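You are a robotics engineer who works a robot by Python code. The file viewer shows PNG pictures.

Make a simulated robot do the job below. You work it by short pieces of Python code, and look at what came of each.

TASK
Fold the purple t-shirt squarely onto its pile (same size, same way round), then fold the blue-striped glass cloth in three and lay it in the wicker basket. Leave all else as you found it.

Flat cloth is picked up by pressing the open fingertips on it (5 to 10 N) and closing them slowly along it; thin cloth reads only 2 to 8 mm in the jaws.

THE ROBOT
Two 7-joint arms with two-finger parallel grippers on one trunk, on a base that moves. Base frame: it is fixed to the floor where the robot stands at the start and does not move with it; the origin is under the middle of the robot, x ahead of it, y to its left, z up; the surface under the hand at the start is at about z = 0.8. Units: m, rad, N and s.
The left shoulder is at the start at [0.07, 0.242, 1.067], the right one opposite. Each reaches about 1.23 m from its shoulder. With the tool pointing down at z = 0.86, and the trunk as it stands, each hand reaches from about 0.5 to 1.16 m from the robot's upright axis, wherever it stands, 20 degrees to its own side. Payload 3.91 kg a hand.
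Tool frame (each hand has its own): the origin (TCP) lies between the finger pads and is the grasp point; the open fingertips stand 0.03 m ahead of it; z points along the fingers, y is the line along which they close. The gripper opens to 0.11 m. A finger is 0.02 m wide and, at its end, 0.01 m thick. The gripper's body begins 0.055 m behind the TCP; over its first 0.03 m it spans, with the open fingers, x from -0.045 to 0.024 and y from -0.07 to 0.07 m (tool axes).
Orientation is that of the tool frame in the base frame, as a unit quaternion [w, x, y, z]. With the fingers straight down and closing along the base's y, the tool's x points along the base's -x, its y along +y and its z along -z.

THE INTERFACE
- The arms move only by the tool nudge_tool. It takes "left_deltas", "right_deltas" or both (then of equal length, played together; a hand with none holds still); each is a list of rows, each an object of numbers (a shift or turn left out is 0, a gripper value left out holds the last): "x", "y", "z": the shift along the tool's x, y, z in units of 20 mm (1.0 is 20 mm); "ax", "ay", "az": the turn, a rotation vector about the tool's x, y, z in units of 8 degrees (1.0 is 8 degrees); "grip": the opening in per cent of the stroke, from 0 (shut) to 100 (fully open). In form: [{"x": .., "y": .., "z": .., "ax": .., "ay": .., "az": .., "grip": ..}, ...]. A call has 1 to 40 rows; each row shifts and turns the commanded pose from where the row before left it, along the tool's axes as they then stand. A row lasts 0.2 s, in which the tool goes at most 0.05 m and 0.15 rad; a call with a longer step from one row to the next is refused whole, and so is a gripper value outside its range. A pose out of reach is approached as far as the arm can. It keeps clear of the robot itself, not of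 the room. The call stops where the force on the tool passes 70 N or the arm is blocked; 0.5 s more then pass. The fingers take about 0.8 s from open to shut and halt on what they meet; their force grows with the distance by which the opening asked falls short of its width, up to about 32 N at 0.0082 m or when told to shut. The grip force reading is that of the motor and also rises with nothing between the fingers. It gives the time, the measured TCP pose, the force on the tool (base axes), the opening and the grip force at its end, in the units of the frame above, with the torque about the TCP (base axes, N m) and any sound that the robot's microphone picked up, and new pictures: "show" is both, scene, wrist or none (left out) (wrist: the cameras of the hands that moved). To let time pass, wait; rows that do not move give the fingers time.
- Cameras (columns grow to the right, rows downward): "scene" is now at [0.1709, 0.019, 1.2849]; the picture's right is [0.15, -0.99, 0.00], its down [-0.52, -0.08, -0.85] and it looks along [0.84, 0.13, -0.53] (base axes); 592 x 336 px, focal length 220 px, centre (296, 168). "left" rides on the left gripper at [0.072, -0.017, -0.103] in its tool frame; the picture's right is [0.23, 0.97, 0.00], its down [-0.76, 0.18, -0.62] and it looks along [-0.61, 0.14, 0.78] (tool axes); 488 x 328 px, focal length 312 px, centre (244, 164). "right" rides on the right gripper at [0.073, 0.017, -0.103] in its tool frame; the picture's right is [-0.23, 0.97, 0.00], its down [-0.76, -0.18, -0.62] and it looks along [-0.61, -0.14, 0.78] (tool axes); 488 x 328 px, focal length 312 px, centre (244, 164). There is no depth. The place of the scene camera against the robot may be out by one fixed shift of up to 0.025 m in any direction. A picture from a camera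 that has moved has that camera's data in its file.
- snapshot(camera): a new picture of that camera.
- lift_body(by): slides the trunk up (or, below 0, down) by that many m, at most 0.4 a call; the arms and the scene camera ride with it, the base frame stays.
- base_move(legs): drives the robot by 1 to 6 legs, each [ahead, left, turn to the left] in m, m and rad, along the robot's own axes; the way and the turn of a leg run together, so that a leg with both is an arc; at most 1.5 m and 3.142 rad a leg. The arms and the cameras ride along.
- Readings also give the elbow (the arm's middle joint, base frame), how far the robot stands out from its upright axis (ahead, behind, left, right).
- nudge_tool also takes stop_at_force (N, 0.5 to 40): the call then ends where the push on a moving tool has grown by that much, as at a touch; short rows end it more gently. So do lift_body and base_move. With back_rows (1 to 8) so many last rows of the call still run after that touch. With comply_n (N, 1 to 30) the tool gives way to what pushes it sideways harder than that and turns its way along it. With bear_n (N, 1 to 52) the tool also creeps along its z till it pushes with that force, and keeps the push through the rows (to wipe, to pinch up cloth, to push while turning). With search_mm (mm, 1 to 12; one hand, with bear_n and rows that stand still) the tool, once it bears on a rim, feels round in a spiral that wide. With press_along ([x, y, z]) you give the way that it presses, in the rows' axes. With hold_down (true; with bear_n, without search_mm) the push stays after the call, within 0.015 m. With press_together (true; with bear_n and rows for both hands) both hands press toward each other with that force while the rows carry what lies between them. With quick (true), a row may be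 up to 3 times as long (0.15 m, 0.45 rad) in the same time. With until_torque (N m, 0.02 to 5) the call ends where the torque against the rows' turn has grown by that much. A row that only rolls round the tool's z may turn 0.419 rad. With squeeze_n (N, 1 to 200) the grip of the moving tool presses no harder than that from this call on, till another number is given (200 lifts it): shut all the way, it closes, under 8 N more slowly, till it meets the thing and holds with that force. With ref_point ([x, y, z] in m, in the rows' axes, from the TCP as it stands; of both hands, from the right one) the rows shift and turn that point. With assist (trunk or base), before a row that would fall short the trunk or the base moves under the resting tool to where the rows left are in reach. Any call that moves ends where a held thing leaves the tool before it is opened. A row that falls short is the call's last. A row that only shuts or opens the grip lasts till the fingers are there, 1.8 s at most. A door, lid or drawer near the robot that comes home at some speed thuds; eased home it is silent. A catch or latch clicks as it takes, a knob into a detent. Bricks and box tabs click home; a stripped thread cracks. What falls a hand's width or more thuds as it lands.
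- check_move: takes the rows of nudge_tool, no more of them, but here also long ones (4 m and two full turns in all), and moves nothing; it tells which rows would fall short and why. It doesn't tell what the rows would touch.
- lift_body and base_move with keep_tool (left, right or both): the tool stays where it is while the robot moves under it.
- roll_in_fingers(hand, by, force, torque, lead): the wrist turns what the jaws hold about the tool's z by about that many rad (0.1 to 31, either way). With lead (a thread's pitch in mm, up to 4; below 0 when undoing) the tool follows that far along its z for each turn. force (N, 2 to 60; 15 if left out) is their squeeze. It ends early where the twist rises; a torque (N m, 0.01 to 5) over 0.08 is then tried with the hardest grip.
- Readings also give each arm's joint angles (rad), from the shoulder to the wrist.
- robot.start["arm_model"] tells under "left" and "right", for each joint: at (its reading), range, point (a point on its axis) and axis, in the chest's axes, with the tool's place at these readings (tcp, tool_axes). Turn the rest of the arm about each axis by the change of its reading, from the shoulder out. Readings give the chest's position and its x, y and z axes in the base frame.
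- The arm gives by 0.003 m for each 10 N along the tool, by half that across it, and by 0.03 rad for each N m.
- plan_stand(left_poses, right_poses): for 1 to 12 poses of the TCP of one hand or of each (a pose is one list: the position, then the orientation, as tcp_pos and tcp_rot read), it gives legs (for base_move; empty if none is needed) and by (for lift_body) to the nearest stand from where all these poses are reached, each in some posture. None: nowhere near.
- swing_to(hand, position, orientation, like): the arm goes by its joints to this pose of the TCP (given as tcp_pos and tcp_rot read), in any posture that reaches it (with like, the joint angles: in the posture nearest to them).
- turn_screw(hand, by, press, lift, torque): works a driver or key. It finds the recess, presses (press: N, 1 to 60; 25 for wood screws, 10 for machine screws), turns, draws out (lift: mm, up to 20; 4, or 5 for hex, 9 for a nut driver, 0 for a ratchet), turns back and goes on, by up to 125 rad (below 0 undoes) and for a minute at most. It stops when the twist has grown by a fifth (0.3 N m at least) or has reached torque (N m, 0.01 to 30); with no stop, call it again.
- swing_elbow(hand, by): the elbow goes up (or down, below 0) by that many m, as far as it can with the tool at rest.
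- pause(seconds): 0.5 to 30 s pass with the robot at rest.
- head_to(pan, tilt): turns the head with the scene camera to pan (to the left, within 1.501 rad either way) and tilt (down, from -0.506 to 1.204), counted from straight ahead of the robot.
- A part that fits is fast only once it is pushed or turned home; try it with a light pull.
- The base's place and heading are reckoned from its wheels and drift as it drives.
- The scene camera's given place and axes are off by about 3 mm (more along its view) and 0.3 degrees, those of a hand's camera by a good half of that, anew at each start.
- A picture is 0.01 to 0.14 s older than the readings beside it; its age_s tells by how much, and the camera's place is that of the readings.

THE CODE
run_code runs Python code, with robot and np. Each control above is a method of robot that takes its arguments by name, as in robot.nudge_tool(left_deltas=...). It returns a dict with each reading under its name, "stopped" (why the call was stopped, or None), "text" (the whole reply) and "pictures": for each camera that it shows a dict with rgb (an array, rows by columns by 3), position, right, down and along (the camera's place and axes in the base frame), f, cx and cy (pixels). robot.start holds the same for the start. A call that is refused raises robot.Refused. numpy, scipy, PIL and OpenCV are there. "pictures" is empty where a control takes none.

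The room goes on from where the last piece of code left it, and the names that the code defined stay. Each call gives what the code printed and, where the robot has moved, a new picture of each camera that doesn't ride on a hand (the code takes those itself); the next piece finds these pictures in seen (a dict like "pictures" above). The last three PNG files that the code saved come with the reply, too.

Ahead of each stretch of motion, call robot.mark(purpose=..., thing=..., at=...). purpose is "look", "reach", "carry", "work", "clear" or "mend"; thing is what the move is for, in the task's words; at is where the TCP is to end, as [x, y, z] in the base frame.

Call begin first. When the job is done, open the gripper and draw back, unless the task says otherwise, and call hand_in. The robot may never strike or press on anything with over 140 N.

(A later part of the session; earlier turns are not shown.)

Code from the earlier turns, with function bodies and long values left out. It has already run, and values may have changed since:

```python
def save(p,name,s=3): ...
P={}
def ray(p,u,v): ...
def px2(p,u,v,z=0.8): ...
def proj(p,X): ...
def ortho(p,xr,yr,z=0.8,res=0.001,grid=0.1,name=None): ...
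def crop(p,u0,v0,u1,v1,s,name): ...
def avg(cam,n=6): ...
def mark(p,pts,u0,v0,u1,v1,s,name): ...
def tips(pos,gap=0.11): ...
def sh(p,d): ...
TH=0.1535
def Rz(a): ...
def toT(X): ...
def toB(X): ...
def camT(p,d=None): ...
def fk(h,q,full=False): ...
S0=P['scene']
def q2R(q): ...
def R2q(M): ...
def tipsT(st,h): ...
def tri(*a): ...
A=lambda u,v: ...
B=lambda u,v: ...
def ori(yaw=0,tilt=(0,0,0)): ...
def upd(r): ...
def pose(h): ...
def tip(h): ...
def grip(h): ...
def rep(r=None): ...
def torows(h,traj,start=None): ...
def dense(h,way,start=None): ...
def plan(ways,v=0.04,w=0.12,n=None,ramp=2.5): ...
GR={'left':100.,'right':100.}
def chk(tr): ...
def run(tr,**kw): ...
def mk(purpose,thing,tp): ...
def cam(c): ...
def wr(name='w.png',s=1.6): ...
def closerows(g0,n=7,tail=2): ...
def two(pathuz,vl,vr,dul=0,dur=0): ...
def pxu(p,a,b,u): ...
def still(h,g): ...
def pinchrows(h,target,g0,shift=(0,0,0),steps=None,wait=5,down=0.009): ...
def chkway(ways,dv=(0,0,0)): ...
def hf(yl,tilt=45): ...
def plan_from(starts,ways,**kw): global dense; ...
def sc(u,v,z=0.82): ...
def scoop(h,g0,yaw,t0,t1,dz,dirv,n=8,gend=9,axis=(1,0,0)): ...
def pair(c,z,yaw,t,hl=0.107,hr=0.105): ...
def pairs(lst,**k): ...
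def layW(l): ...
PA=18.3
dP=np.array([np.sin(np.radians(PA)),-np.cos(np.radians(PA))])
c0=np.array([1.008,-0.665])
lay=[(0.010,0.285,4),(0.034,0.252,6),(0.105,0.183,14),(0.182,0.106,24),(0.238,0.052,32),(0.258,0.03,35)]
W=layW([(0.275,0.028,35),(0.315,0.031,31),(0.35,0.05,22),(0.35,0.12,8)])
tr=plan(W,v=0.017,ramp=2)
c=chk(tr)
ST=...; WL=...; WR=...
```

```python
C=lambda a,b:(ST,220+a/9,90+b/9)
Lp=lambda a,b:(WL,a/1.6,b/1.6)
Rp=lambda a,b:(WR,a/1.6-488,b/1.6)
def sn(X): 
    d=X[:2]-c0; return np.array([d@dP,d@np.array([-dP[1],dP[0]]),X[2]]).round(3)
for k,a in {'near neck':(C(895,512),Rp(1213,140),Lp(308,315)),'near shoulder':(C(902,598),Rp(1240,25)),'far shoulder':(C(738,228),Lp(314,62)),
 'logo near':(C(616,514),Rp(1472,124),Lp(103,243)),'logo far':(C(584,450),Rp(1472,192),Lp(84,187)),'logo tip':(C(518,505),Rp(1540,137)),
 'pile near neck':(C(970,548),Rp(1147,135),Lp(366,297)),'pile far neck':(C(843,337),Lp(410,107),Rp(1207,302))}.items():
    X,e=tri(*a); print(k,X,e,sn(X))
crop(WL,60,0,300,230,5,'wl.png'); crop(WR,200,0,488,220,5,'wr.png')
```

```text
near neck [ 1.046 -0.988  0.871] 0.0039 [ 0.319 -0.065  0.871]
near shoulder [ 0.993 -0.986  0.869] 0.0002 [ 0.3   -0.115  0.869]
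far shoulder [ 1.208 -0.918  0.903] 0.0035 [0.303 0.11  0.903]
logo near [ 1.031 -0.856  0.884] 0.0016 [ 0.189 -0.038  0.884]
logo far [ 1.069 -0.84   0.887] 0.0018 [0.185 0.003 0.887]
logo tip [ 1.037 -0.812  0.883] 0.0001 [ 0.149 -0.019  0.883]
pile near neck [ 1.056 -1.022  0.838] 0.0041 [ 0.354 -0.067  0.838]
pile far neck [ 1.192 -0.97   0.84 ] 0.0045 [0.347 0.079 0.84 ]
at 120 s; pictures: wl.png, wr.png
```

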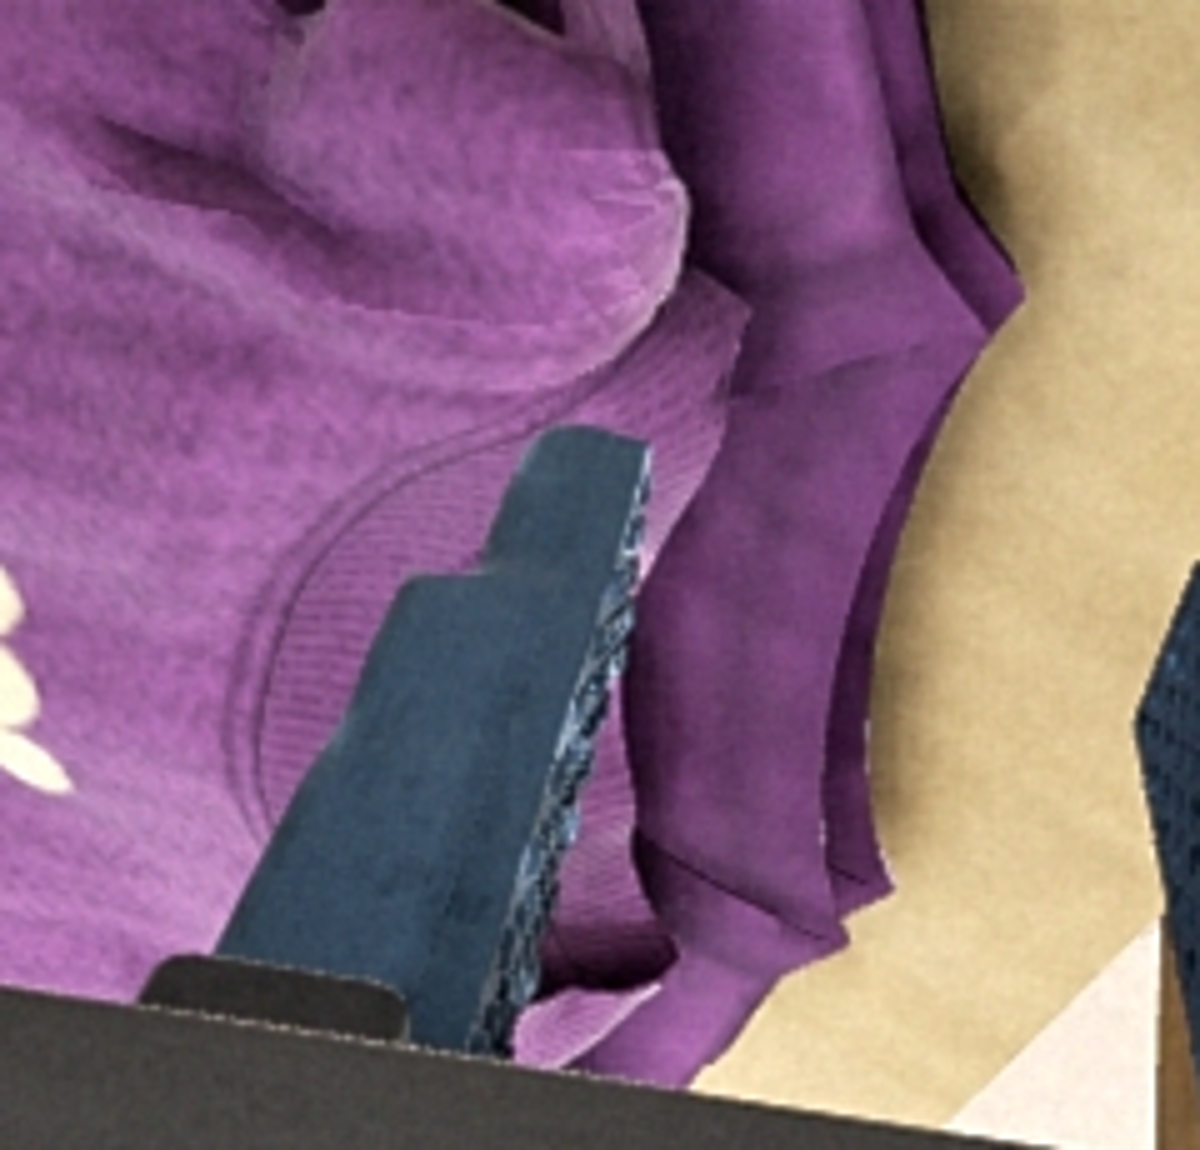

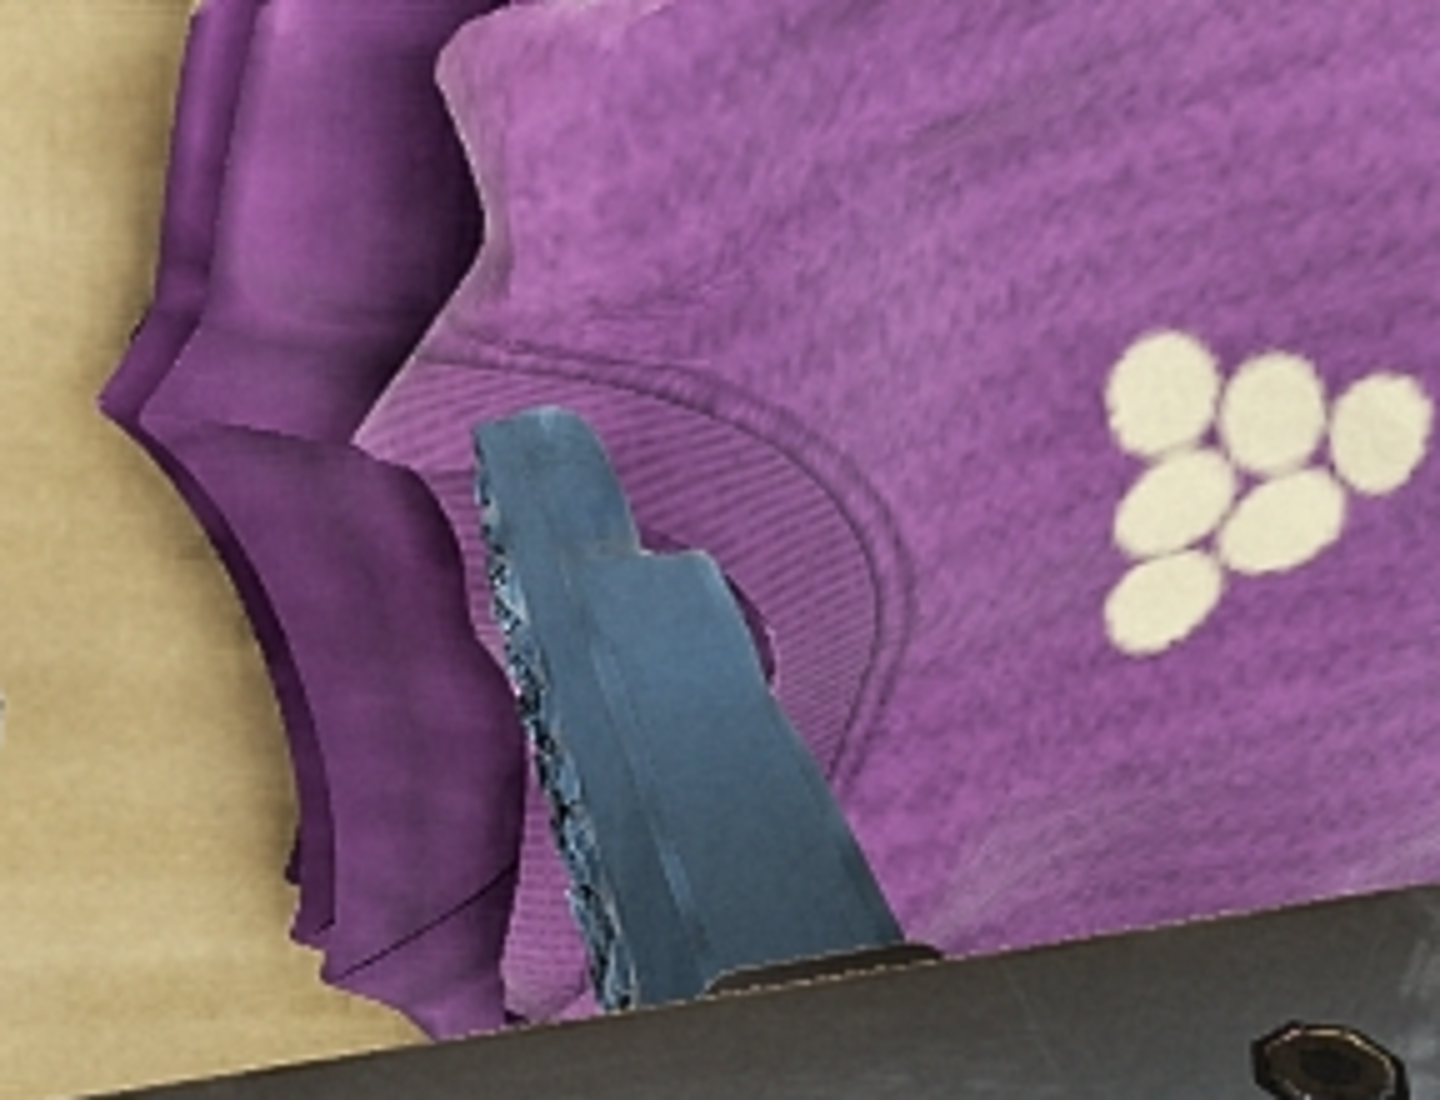

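```python
def layW2(l,gs):
    W=pairs([(c0+dP*s,z,PA,t) for s,z,t in l],hl=0.105,hr=0.098)
    return {h:[(p,M,g) for (p,M,_),g in zip(W[h],gs)] for h in W}
GR.update(left=45,right=45)
tr=plan(layW2([(0.275,0.925,0),(0.269,0.878,0)],(13,13)),v=0.025,ramp=2)
print(len(tr['left']),chk(tr))
mk('work','purple t-shirt',tr['left'][-1][0])
r=run(tr)
rows=[{}]*5
r=upd(robot.nudge_tool(left_deltas=rows,right_deltas=rows,bear_n=4)); rep()
print(toT(r['left_torque']),toT(r['right_torque']))
WL,WR=wr()
```

```text
8 every row is in reach
t 122.5 stopped: None
  left tip [ 1.1912 -0.8853  0.8768] z [-0. -0. -1.] y [ 0.31 -0.95  0.  ] F [0.4 0.2 1.2] gap 0.0144 0.1 q [ 1.44  0.22 -1.89  1.1   1.61 -1.19 -1.93] elb [ 0.86 -0.55  1.29]
  right tip [ 0.9992 -0.9521  0.8781] z [ 0.   -0.01 -1.  ] y [-0.32  0.95 -0.01] F [ 0.4 -0.1  1.5] gap 0.0141 0.2 q [ 1.11  0.59 -1.46  1.74  1.15 -1.49  0.83] elb [ 0.75 -1.39  1.16]
  > left joints allow a turn about the tool's z of: [1.047, -4.887]
  > right joints allow a turn about the tool's z of: [2.618, -3.84]
t 123.8 stopped: None
  left tip [ 1.1918 -0.8855  0.8741] z [-0. -0. -1.] y [ 0.31 -0.95  0.  ] F [0.3 0.1 1.6] gap 0.0144 0.1 q [ 1.44  0.22 -1.89  1.1   1.61 -1.19 -1.94] elb [ 0.86 -0.55  1.28]
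  right tip [ 0.9995 -0.9516  0.8759] z [ 0.   -0.01 -1.  ] y [-0.32  0.95 -0.01] F [0.6 0.  2.9] gap 0.0141 0.1 q [ 1.1   0.59 -1.46  1.74  1.15 -1.49  0.83] elb [ 0.75 -1.39  1.16]
  > left joints allow a turn about the tool's z of: [1.047, -4.887]
  > right joints allow a turn about the tool's z of: [2.618, -3.84]
[-0.05929452  0.00917387  0.        ] [0.05552802 0.03188478 0.        ]
at 124 s; pictures: scene, w.png
```

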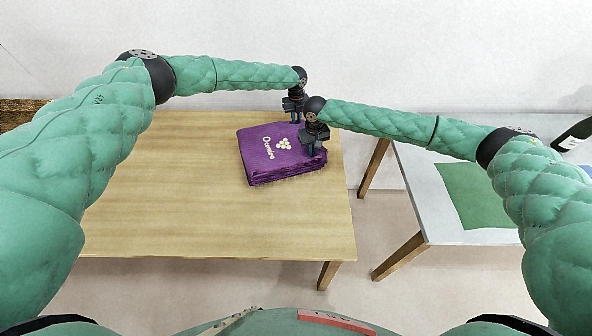

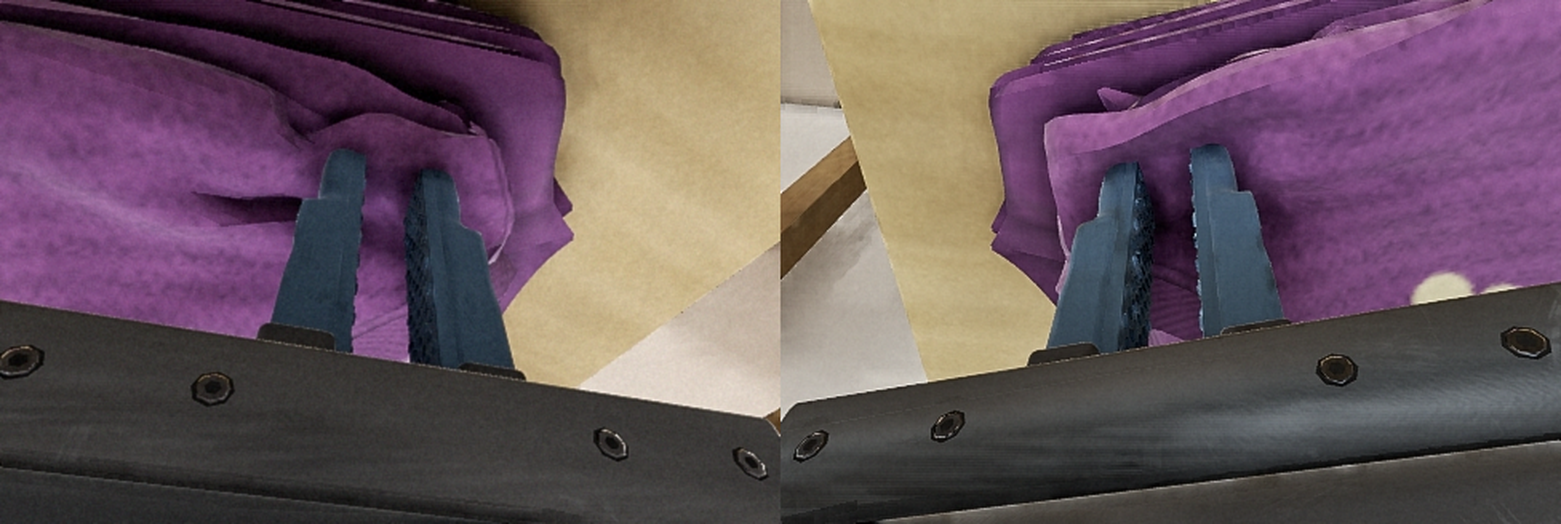

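```python
GR.update(left=13,right=13)
tr={}
for h in('left','right'):
    t0=tip(h); M=pose(h)[1]; d3=np.r_[dP,0]
    tr[h]=[(t0+d3*s+[0,0,dz],M,g) for s,dz,g in [(0.004,-0.001,18),(0.009,-0.002,24),(0.014,-0.003,30),(0.019,-0.003,36),(0.022,-0.002,40),(0.024,0.008,40),(0.025,0.03,40),(0.025,0.06,40),(0.025,0.08,40)]]
r=run(tr)
WL,WR=wr(); ST=cam('scene'); crop(ST,220,90,380,210,9,'c.png')
ortho(ST,(0.8,1.35),(-1.1,-0.5),z=0.875,res=0.0005,grid=0.05,name='o.png');
```

```text
t 126.7 stopped: None
  left tip [ 1.1987 -0.9087  0.9548] z [ 0.  0. -1.] y [ 0.31 -0.95  0.  ] F [-0.3  0.3  0. ] gap 0.0441 0.0 q [ 1.52  0.21 -1.86  1.13  1.64 -1.26 -1.91] elb [ 0.86 -0.55  1.33]
  right tip [ 1.0065 -0.9754  0.9555] z [-0.   -0.01 -1.  ] y [-0.32  0.95 -0.01] F [ 0.3 -0.2 -0.5] gap 0.0441 0.0 q [ 1.17  0.64 -1.4   1.8   1.23 -1.57  0.82] elb [ 0.75 -1.41  1.2 ]
  > left joints allow a turn about the tool's z of: [1.047, -4.887]
  > right joints allow a turn about the tool's z of: [2.269, -3.84]
at 127 s; pictures: scene, w.png, c.png, o.png
```

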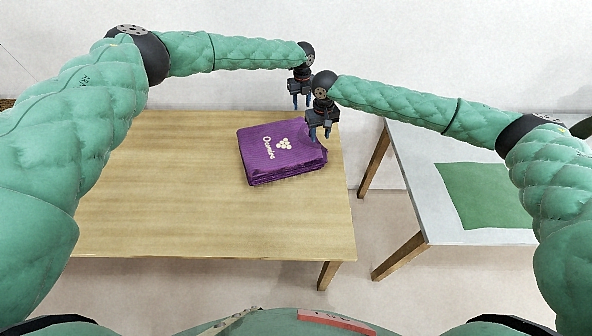

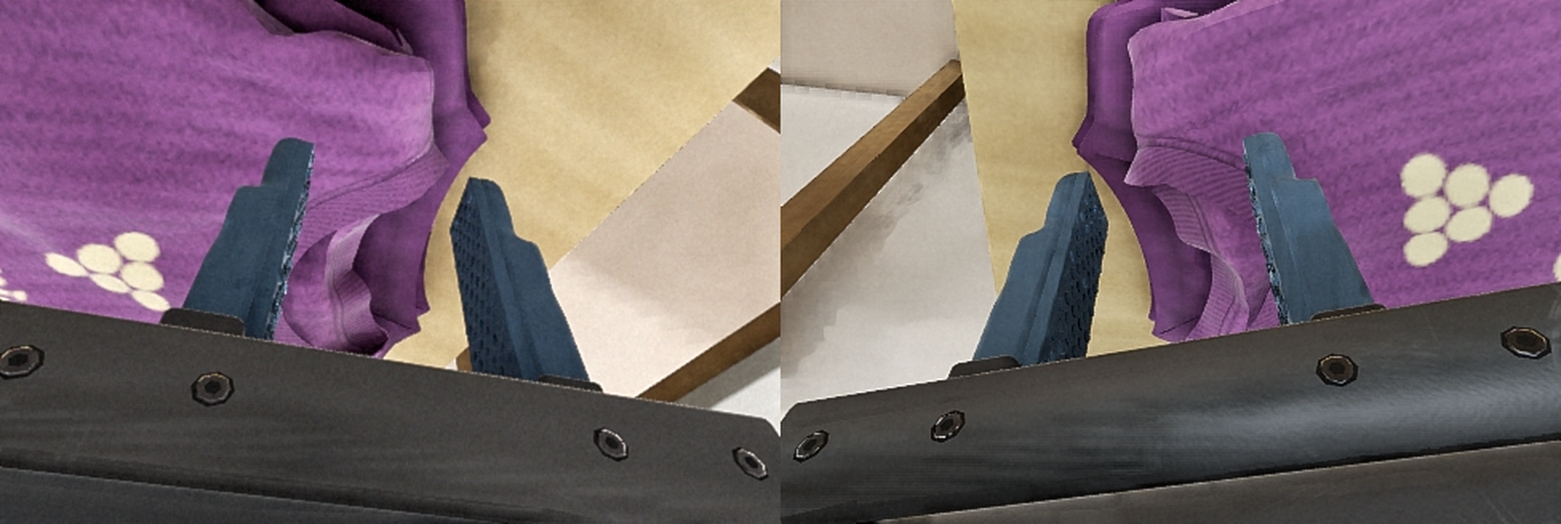

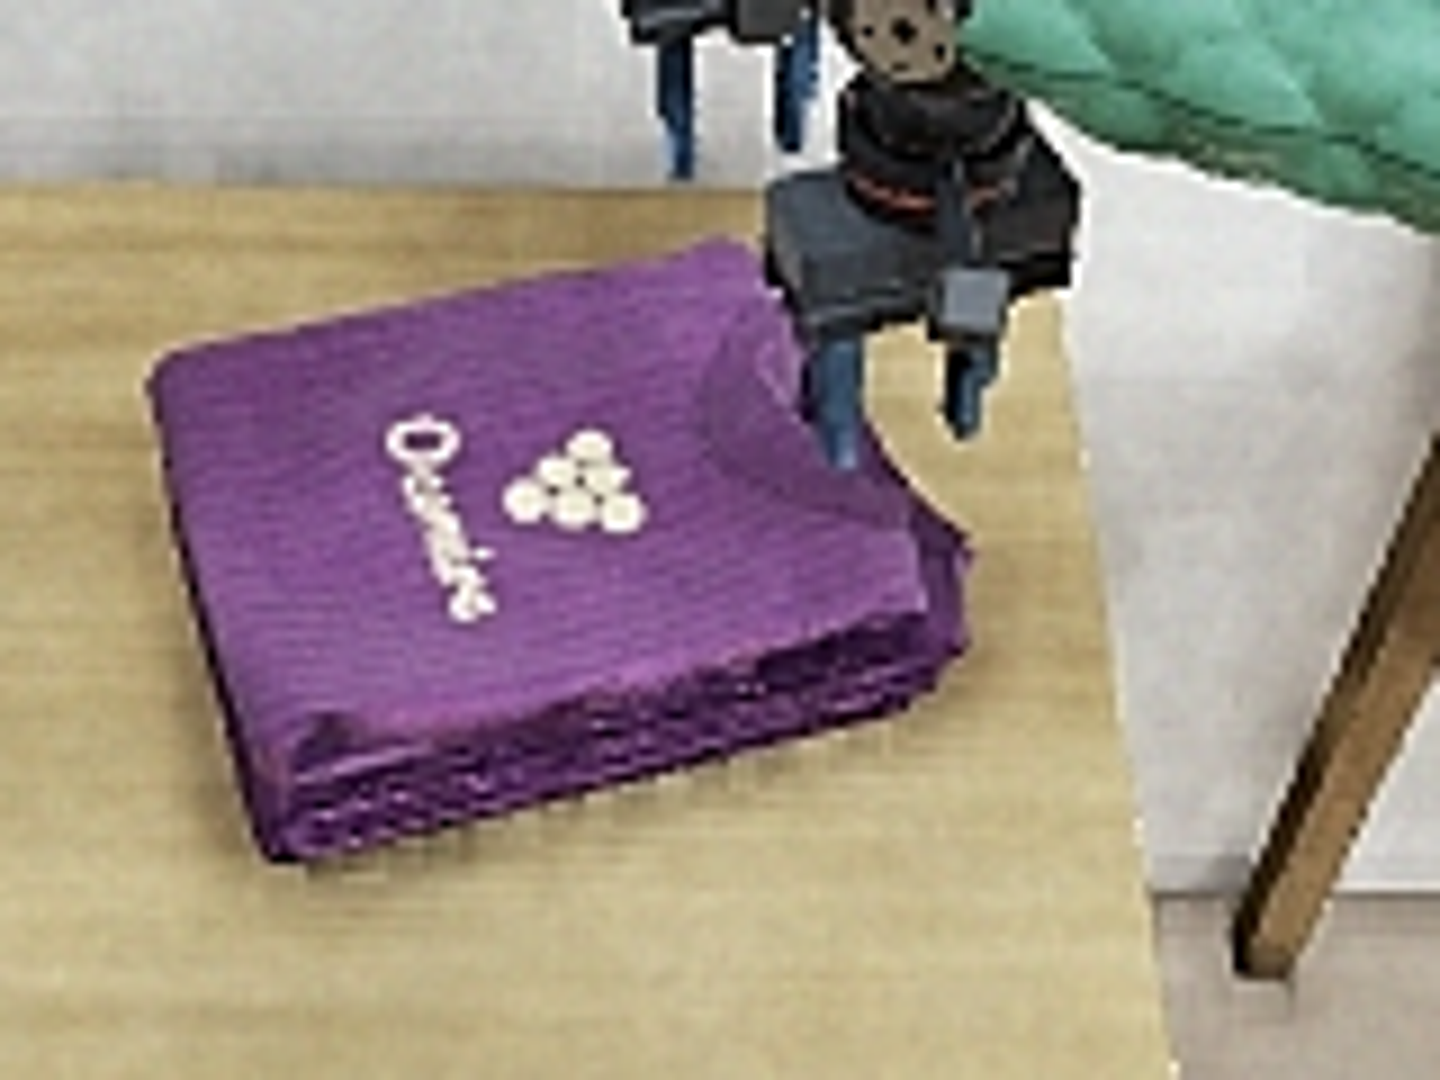

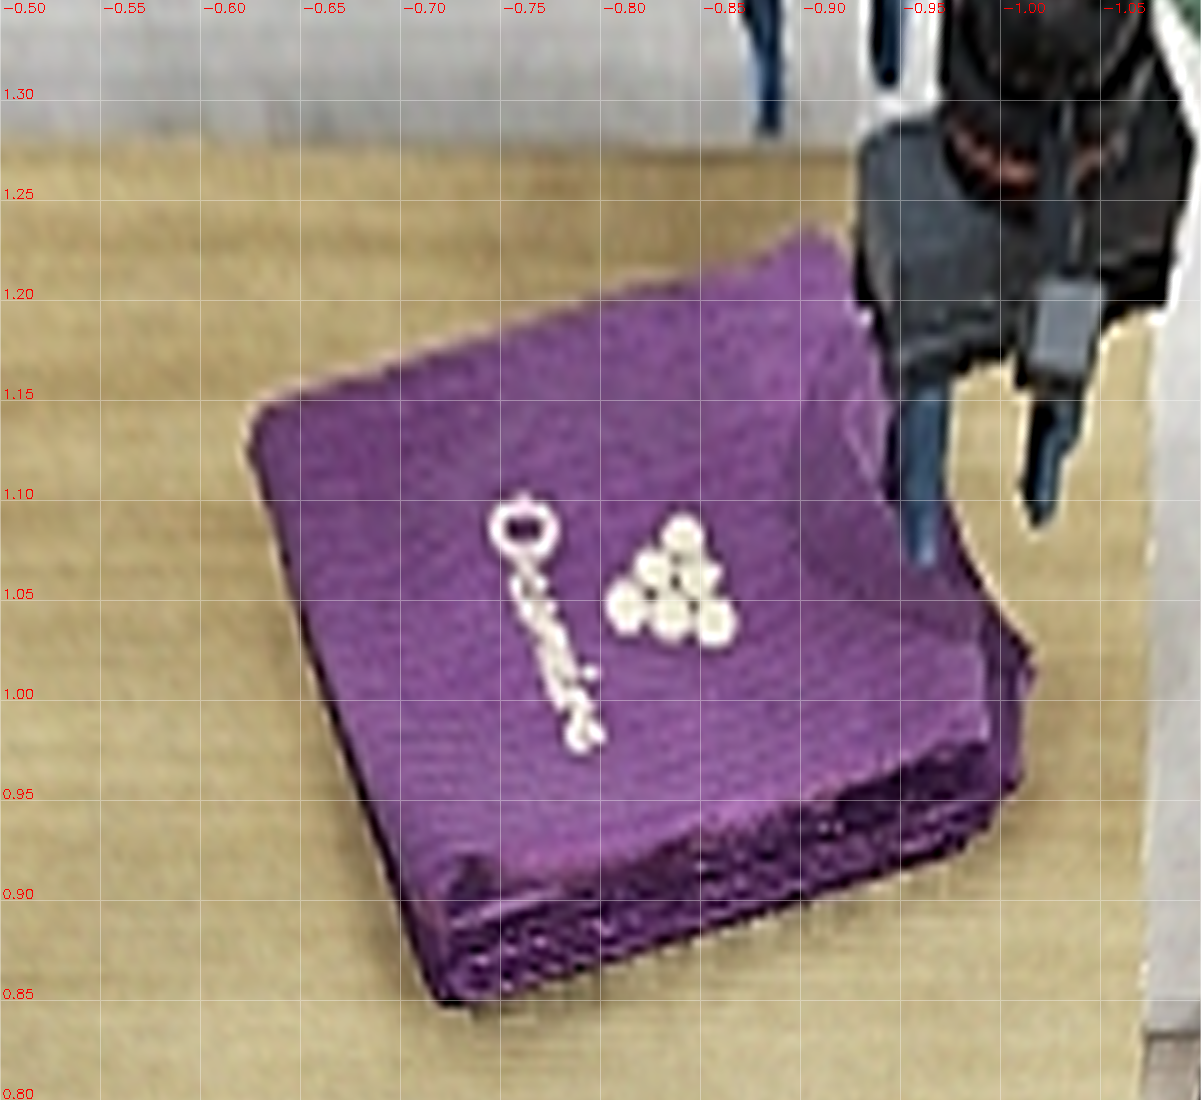

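```python
vb=toT([*r['robot x, y, heading'][:2],0]); print(vb,r['robot x, y, heading'])
D=0.15-vb[1]
GR.update(left=40,right=40)
tr=plan({'left':[([1.12,-0.80,1.04],ori(-150),40),([0.80,0.63-D,1.09],ori(-90),40)],'right':[([0.95,-0.95,1.02],ori(35),40),([0.78,0.22-D,1.07],ori(90),40)]},v=0.045,w=0.14)
c=chk(tr); print(len(tr['left']),c)
if 'every' in c:
    mk('clear','purple t-shirt',[0.80,0.63-D,1.09])
    r=run(tr)
    ST=cam('scene'); crop(ST,220,90,380,210,9,'pile.png'); SPILE=ST
    mk('reach','blue-striped glass cloth',[0.80,0.63,1.09])
    r=upd(robot.base_move(legs=[[0.0,float(D),0.0]])); rep(); print(r['robot x, y, heading'],toT([*r['robot x, y, heading'][:2],0]))
    WL,WR=wr(); ST=cam('scene'); save(ST,'scene.png',3)
```

```text
[ 0.25478176 -0.87322296  0.        ] [0.3853, -0.824, 0.163]
18 every row is in reach
t 131.5 stopped: None
  left tip [ 0.7985 -0.3942  1.0905] z [-0.01 -0.   -1.  ] y [ 1.   -0.   -0.01] F [-0.4  0.3 -0.1] gap 0.0441 0.1 q [ 1.8   1.51 -1.93  2.24  1.5  -1.46 -0.84] elb [ 0.4  -0.09  1.37]
  right tip [ 0.7794 -0.8049  1.0688] z [ 0.01  0.   -1.  ] y [-1.   -0.   -0.01] F [-0.  -0.2 -0.2] gap 0.0441 0.1 q [ 1.3   0.42 -1.48  2.2   1.34 -1.7   0.18] elb [ 0.82 -1.3   1.24]
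  > left joints allow a turn about the tool's z of: [2.094, -3.84]
  > right joints allow a turn about the tool's z of: [2.793, -3.142]
t 138.8 stopped: None
  left tip [0.8209 0.6007 1.0912] z [-0.01  0.   -1.  ] y [ 1.   -0.02 -0.01] F [-0.3  0.1 -0.3] gap 0.0441 0.1 q [ 1.8   1.5  -1.93  2.24  1.5  -1.46 -0.84] elb [0.43 0.91 1.37]
  right tip [0.7913 0.1913 1.0689] z [ 0.01  0.   -1.  ] y [-1.    0.02 -0.01] F [-0.  -0.1  0. ] gap 0.0441 0.0 q [ 1.3   0.42 -1.48  2.2   1.34 -1.7   0.18] elb [ 0.82 -0.31  1.24]
[0.2498, 0.1736, 0.136] [0.27340593 0.13336491 0.        ]
at 139 s; pictures: scene, pile.png, w.png, scene.png
```

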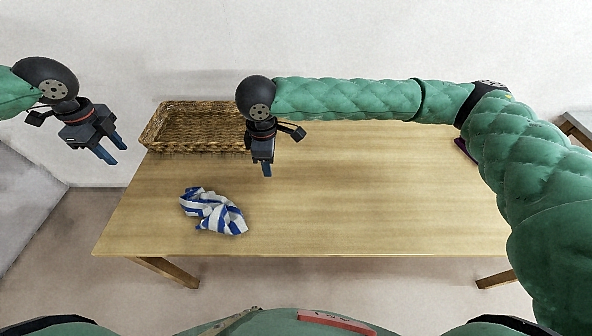

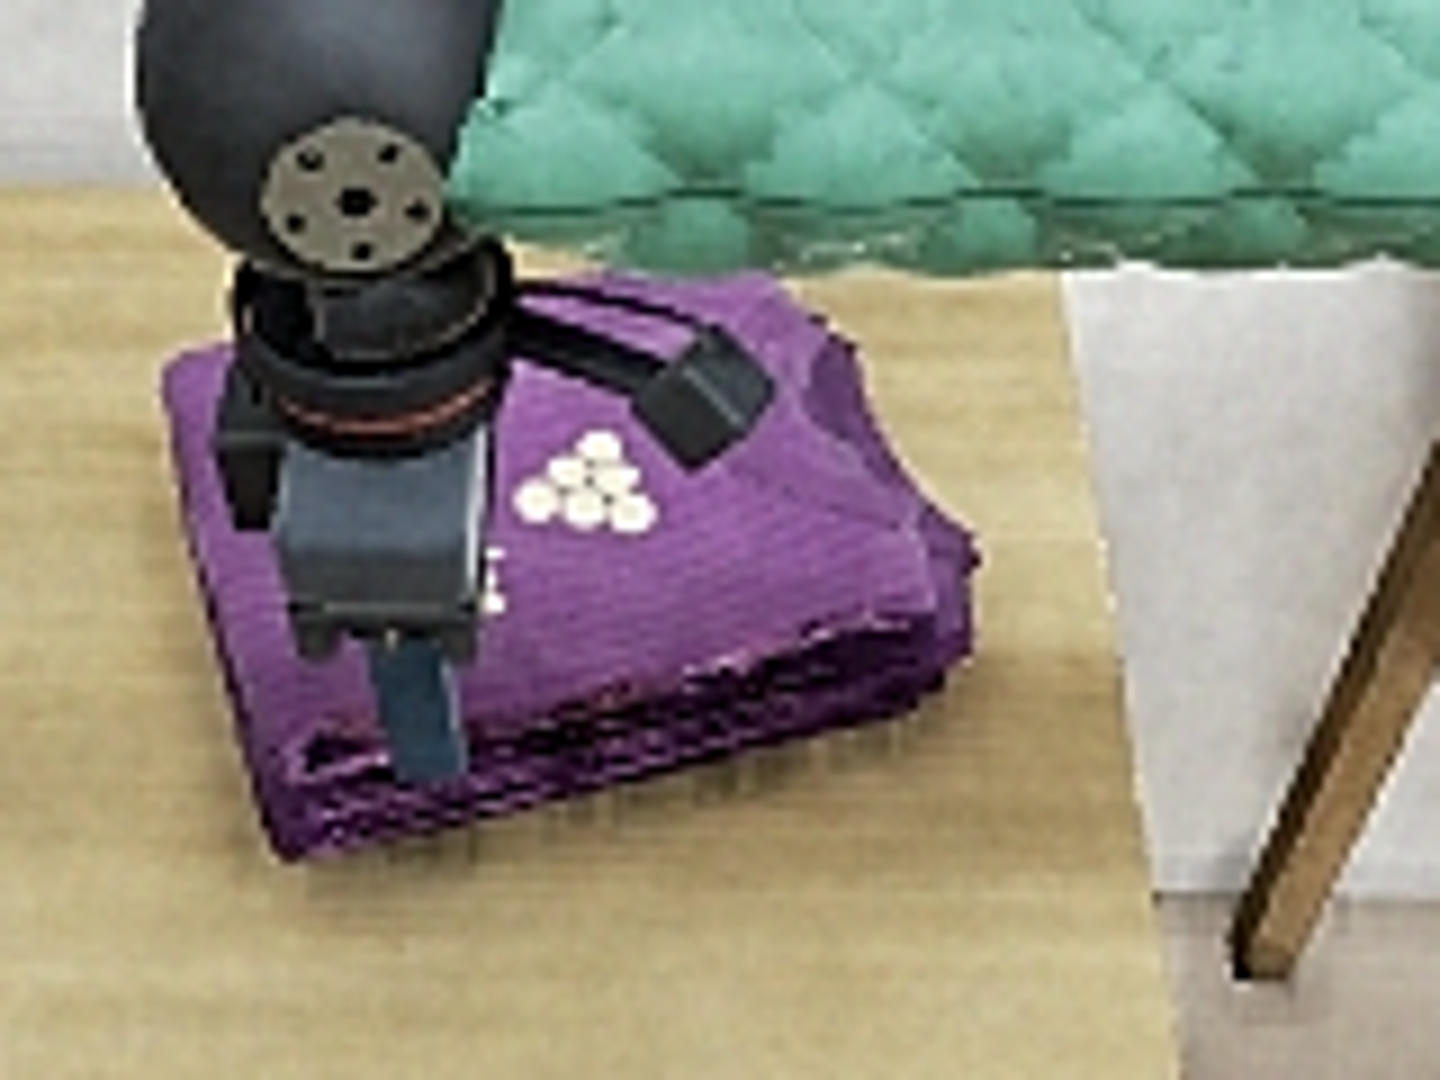

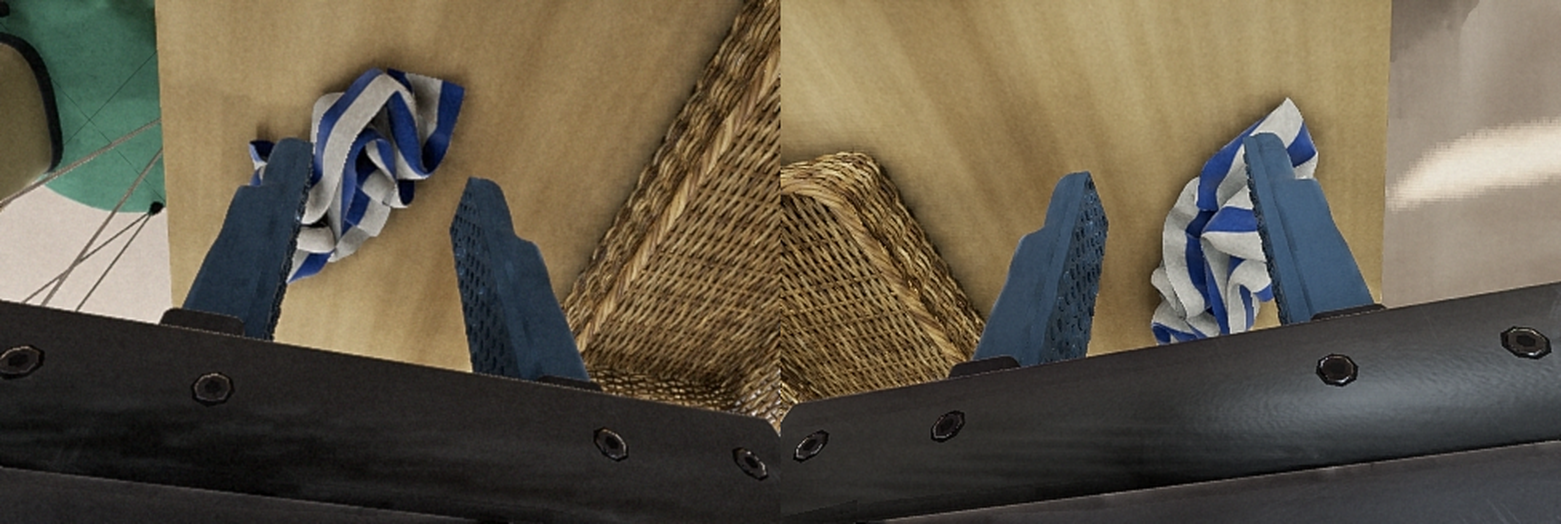

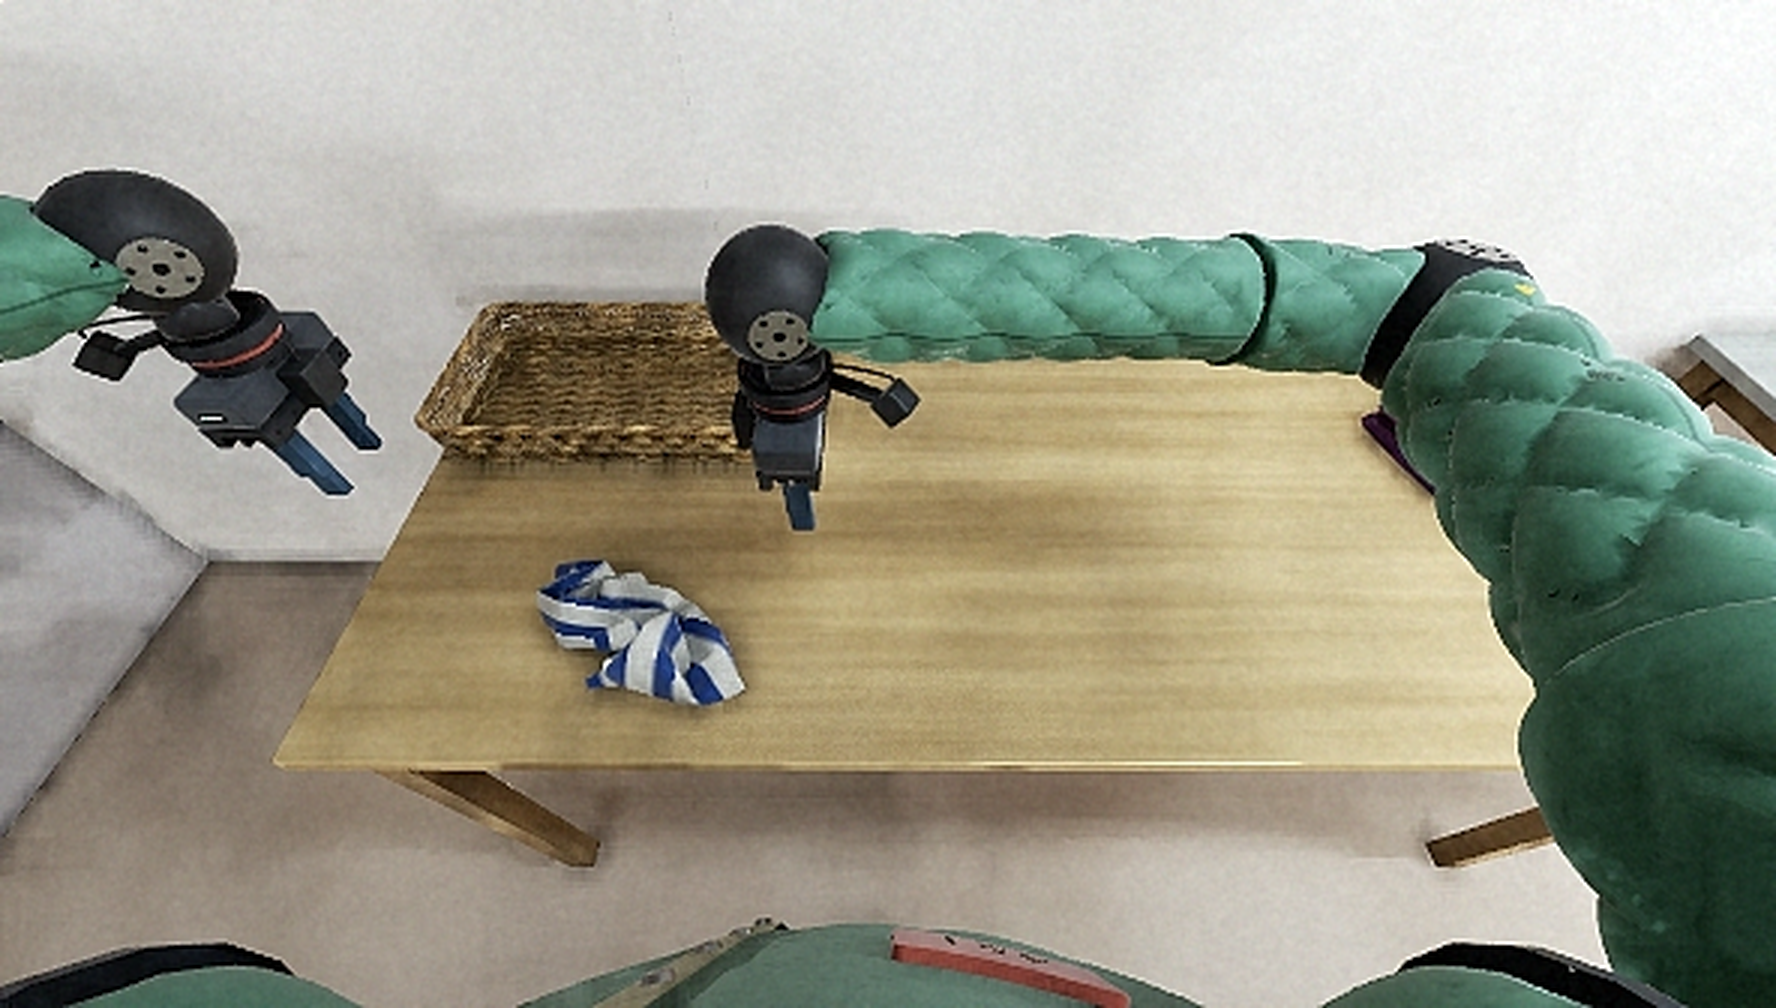

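```python
a=px2(ST,275/3,763/3,0.8); b=px2(ST,1500/3,766/3,0.8); print(a,b)
dth=np.arctan2(-(a[0]-b[0]),a[1]-b[1]); print(np.degrees(dth))
TH+=dth; RT=Rz(TH)
ST=cam('scene'); WL=cam('left'); WR=cam('right'); rep()
print('corner',px2(ST,275/3,763/3,0.8),'wall',px2(ST,207/3,560/3,0),px2(ST,5/3,832/3,0),'robot',toT([*r['robot x, y, heading'][:2],0]))
crop(WL,140,25,305,190,7,'wl.png'); crop(WR,215,50,355,225,7,'wr.png'); crop(ST,170,175,260,245,14,'c.png')
```

```text
[0.65065958 0.78827933 0.8       ] [ 0.61884692 -0.55444885  0.8       ]
-1.3572293876993928
t 138.8 stopped: None
  left tip [0.8065 0.62   1.0912] z [-0.01  0.   -1.  ] y [ 1.   -0.   -0.01] F [-0.3  0.1 -0.3] gap 0.0441 0.1 q [ 1.8   1.5  -1.93  2.24  1.5  -1.46 -0.84] elb [0.4  0.92 1.37]
  right tip [0.7865 0.21   1.0689] z [ 0.01  0.   -1.  ] y [-1.    0.   -0.01] F [-0.  -0.1  0. ] gap 0.0441 0.0 q [ 1.3   0.42 -1.48  2.2   1.34 -1.7   0.18] elb [ 0.83 -0.29  1.24]
corner [0.63180592 0.80346964 0.8       ] wall [1.41215123 2.02070264 0.        ] [0.72252779 2.01347588 0.        ] robot [0.27017035 0.13980336 0.        ]
at 139 s; pictures: wl.png, wr.png, c.png
```

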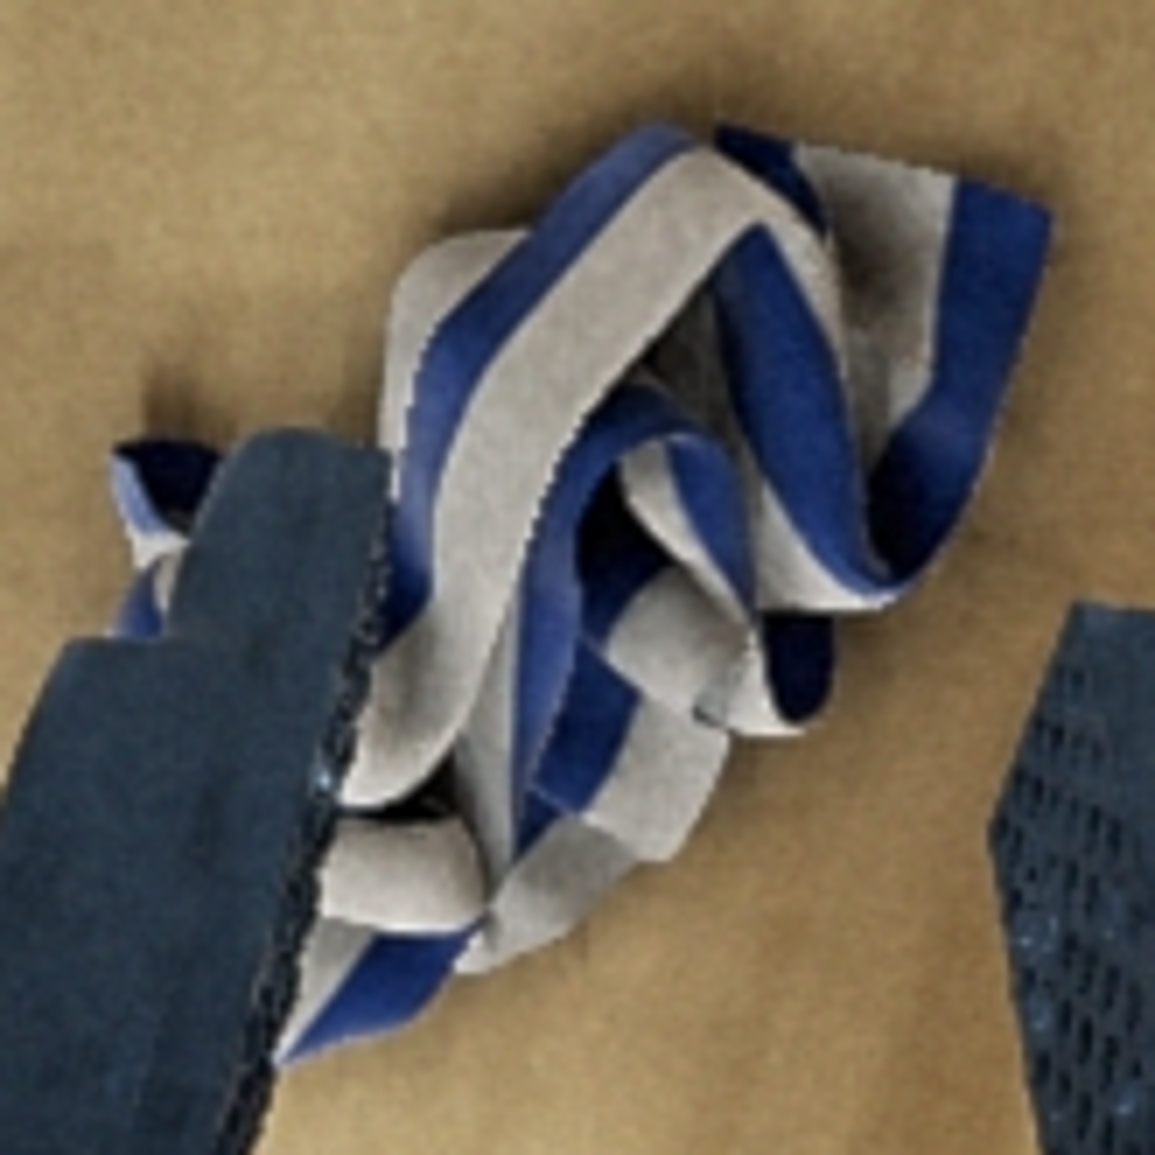

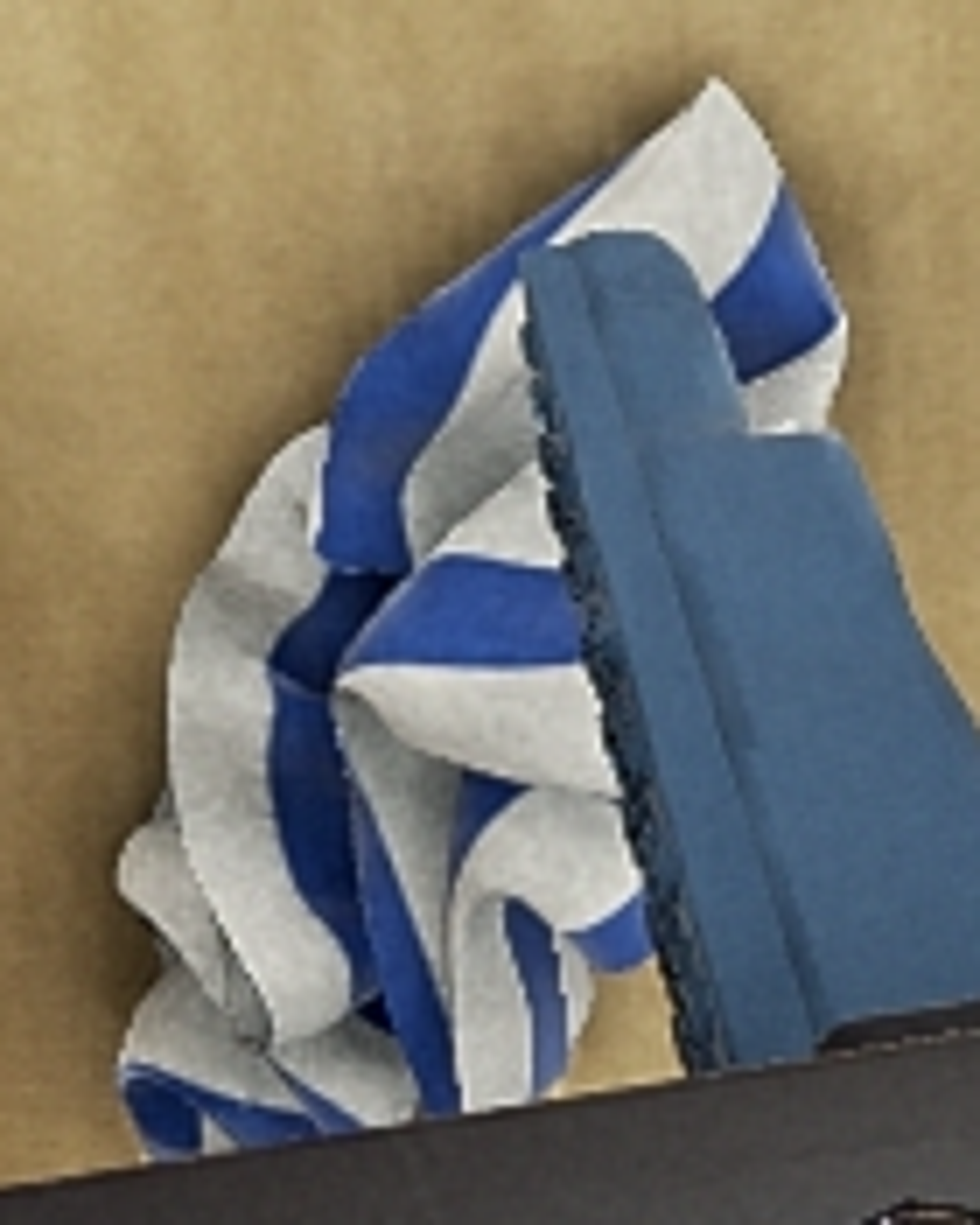

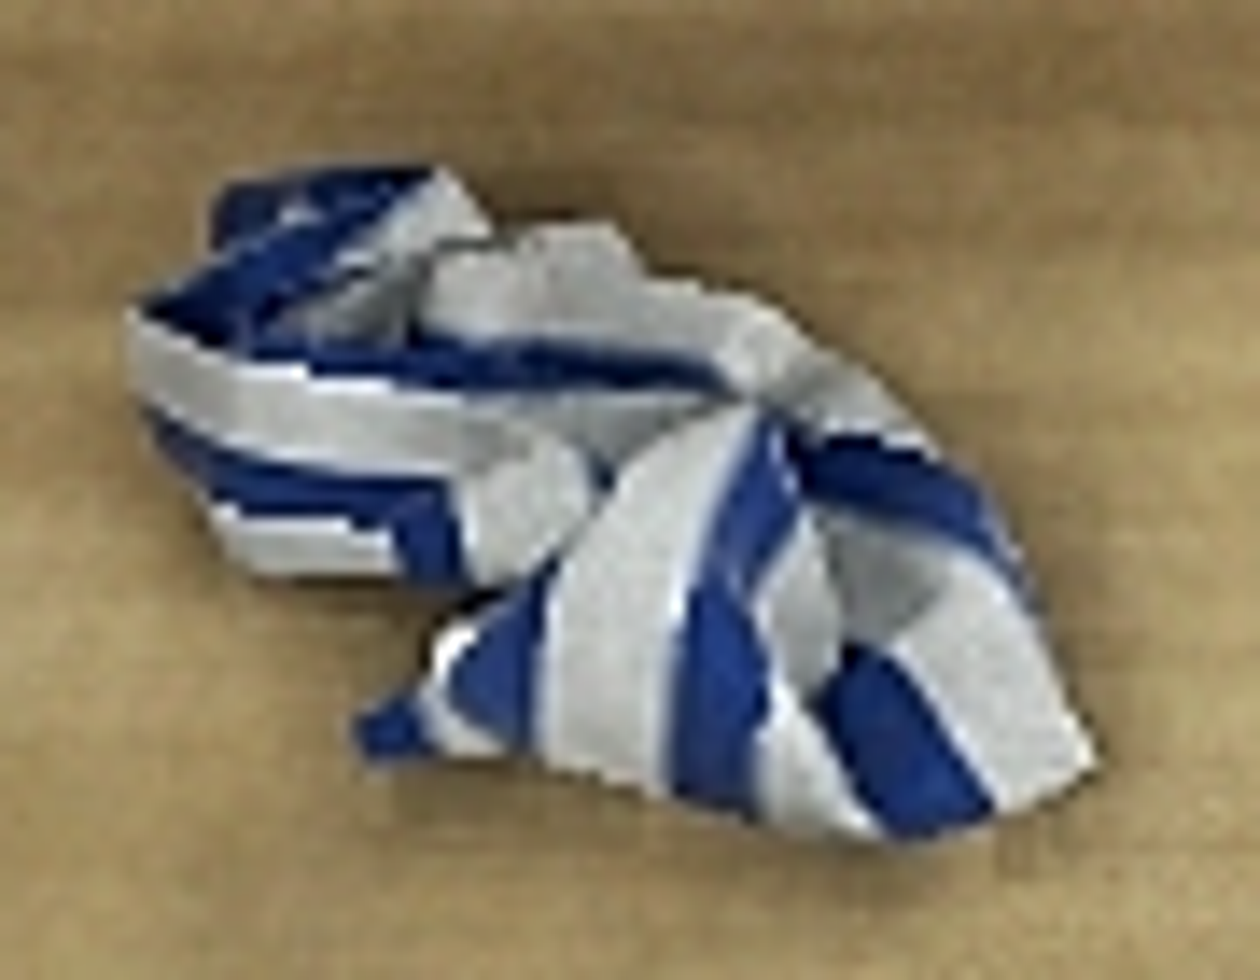

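```python
crop(P['left'],130,0,420,170,5,'wl.png'); crop(S0,125,160,210,215,15,'c.png')
Cs=lambda a,b:(ST,170+a/14,175+b/14)
Lc=lambda a,b:(WL,140+a/7,25+b/7)
Rc=lambda a,b:(WR,215+a/7,50+b/7)
print('A',tri(Cs(215,188),Lc(1052,210)),px2(*Lc(1052,210),0.802).round(3))
print('A edge pts',px2(*Lc(955,180),0.802).round(3),px2(*Lc(795,145),0.802).round(3),px2(*Lc(718,125),0.802).round(3),px2(*Lc(1000,420),0.802).round(3))
print('B',tri(Cs(355,735),Lc(112,447)))
print('white tip',tri(Cs(1100,765),Rc(715,75)))
print('peak',tri(Cs(760,405),Rc(338,680),Lc(485,915)))
print('left loop',tri(Cs(130,312),Lc(762,222)))
print('far loop',tri(Cs(440,170),Lc(895,592)))
```

```text
A (array([0.88 , 0.567, 0.814]), np.float64(0.0006)) [0.883 0.563 0.802]
A edge pts [0.863 0.564 0.802] [0.832 0.563 0.802] [0.817 0.564 0.802] [0.886 0.519 0.802]
B (array([0.714, 0.48 , 0.821]), np.float64(0.002))
white tip (array([0.714, 0.298, 0.81 ]), np.float64(0.0005))
peak (array([0.802, 0.395, 0.836]), np.float64(0.0027))
left loop (array([0.825, 0.561, 0.841]), np.float64(0.0009))
far loop (array([0.87 , 0.494, 0.838]), np.float64(0.0006))
at 139 s; pictures: wl.png, c.png
```

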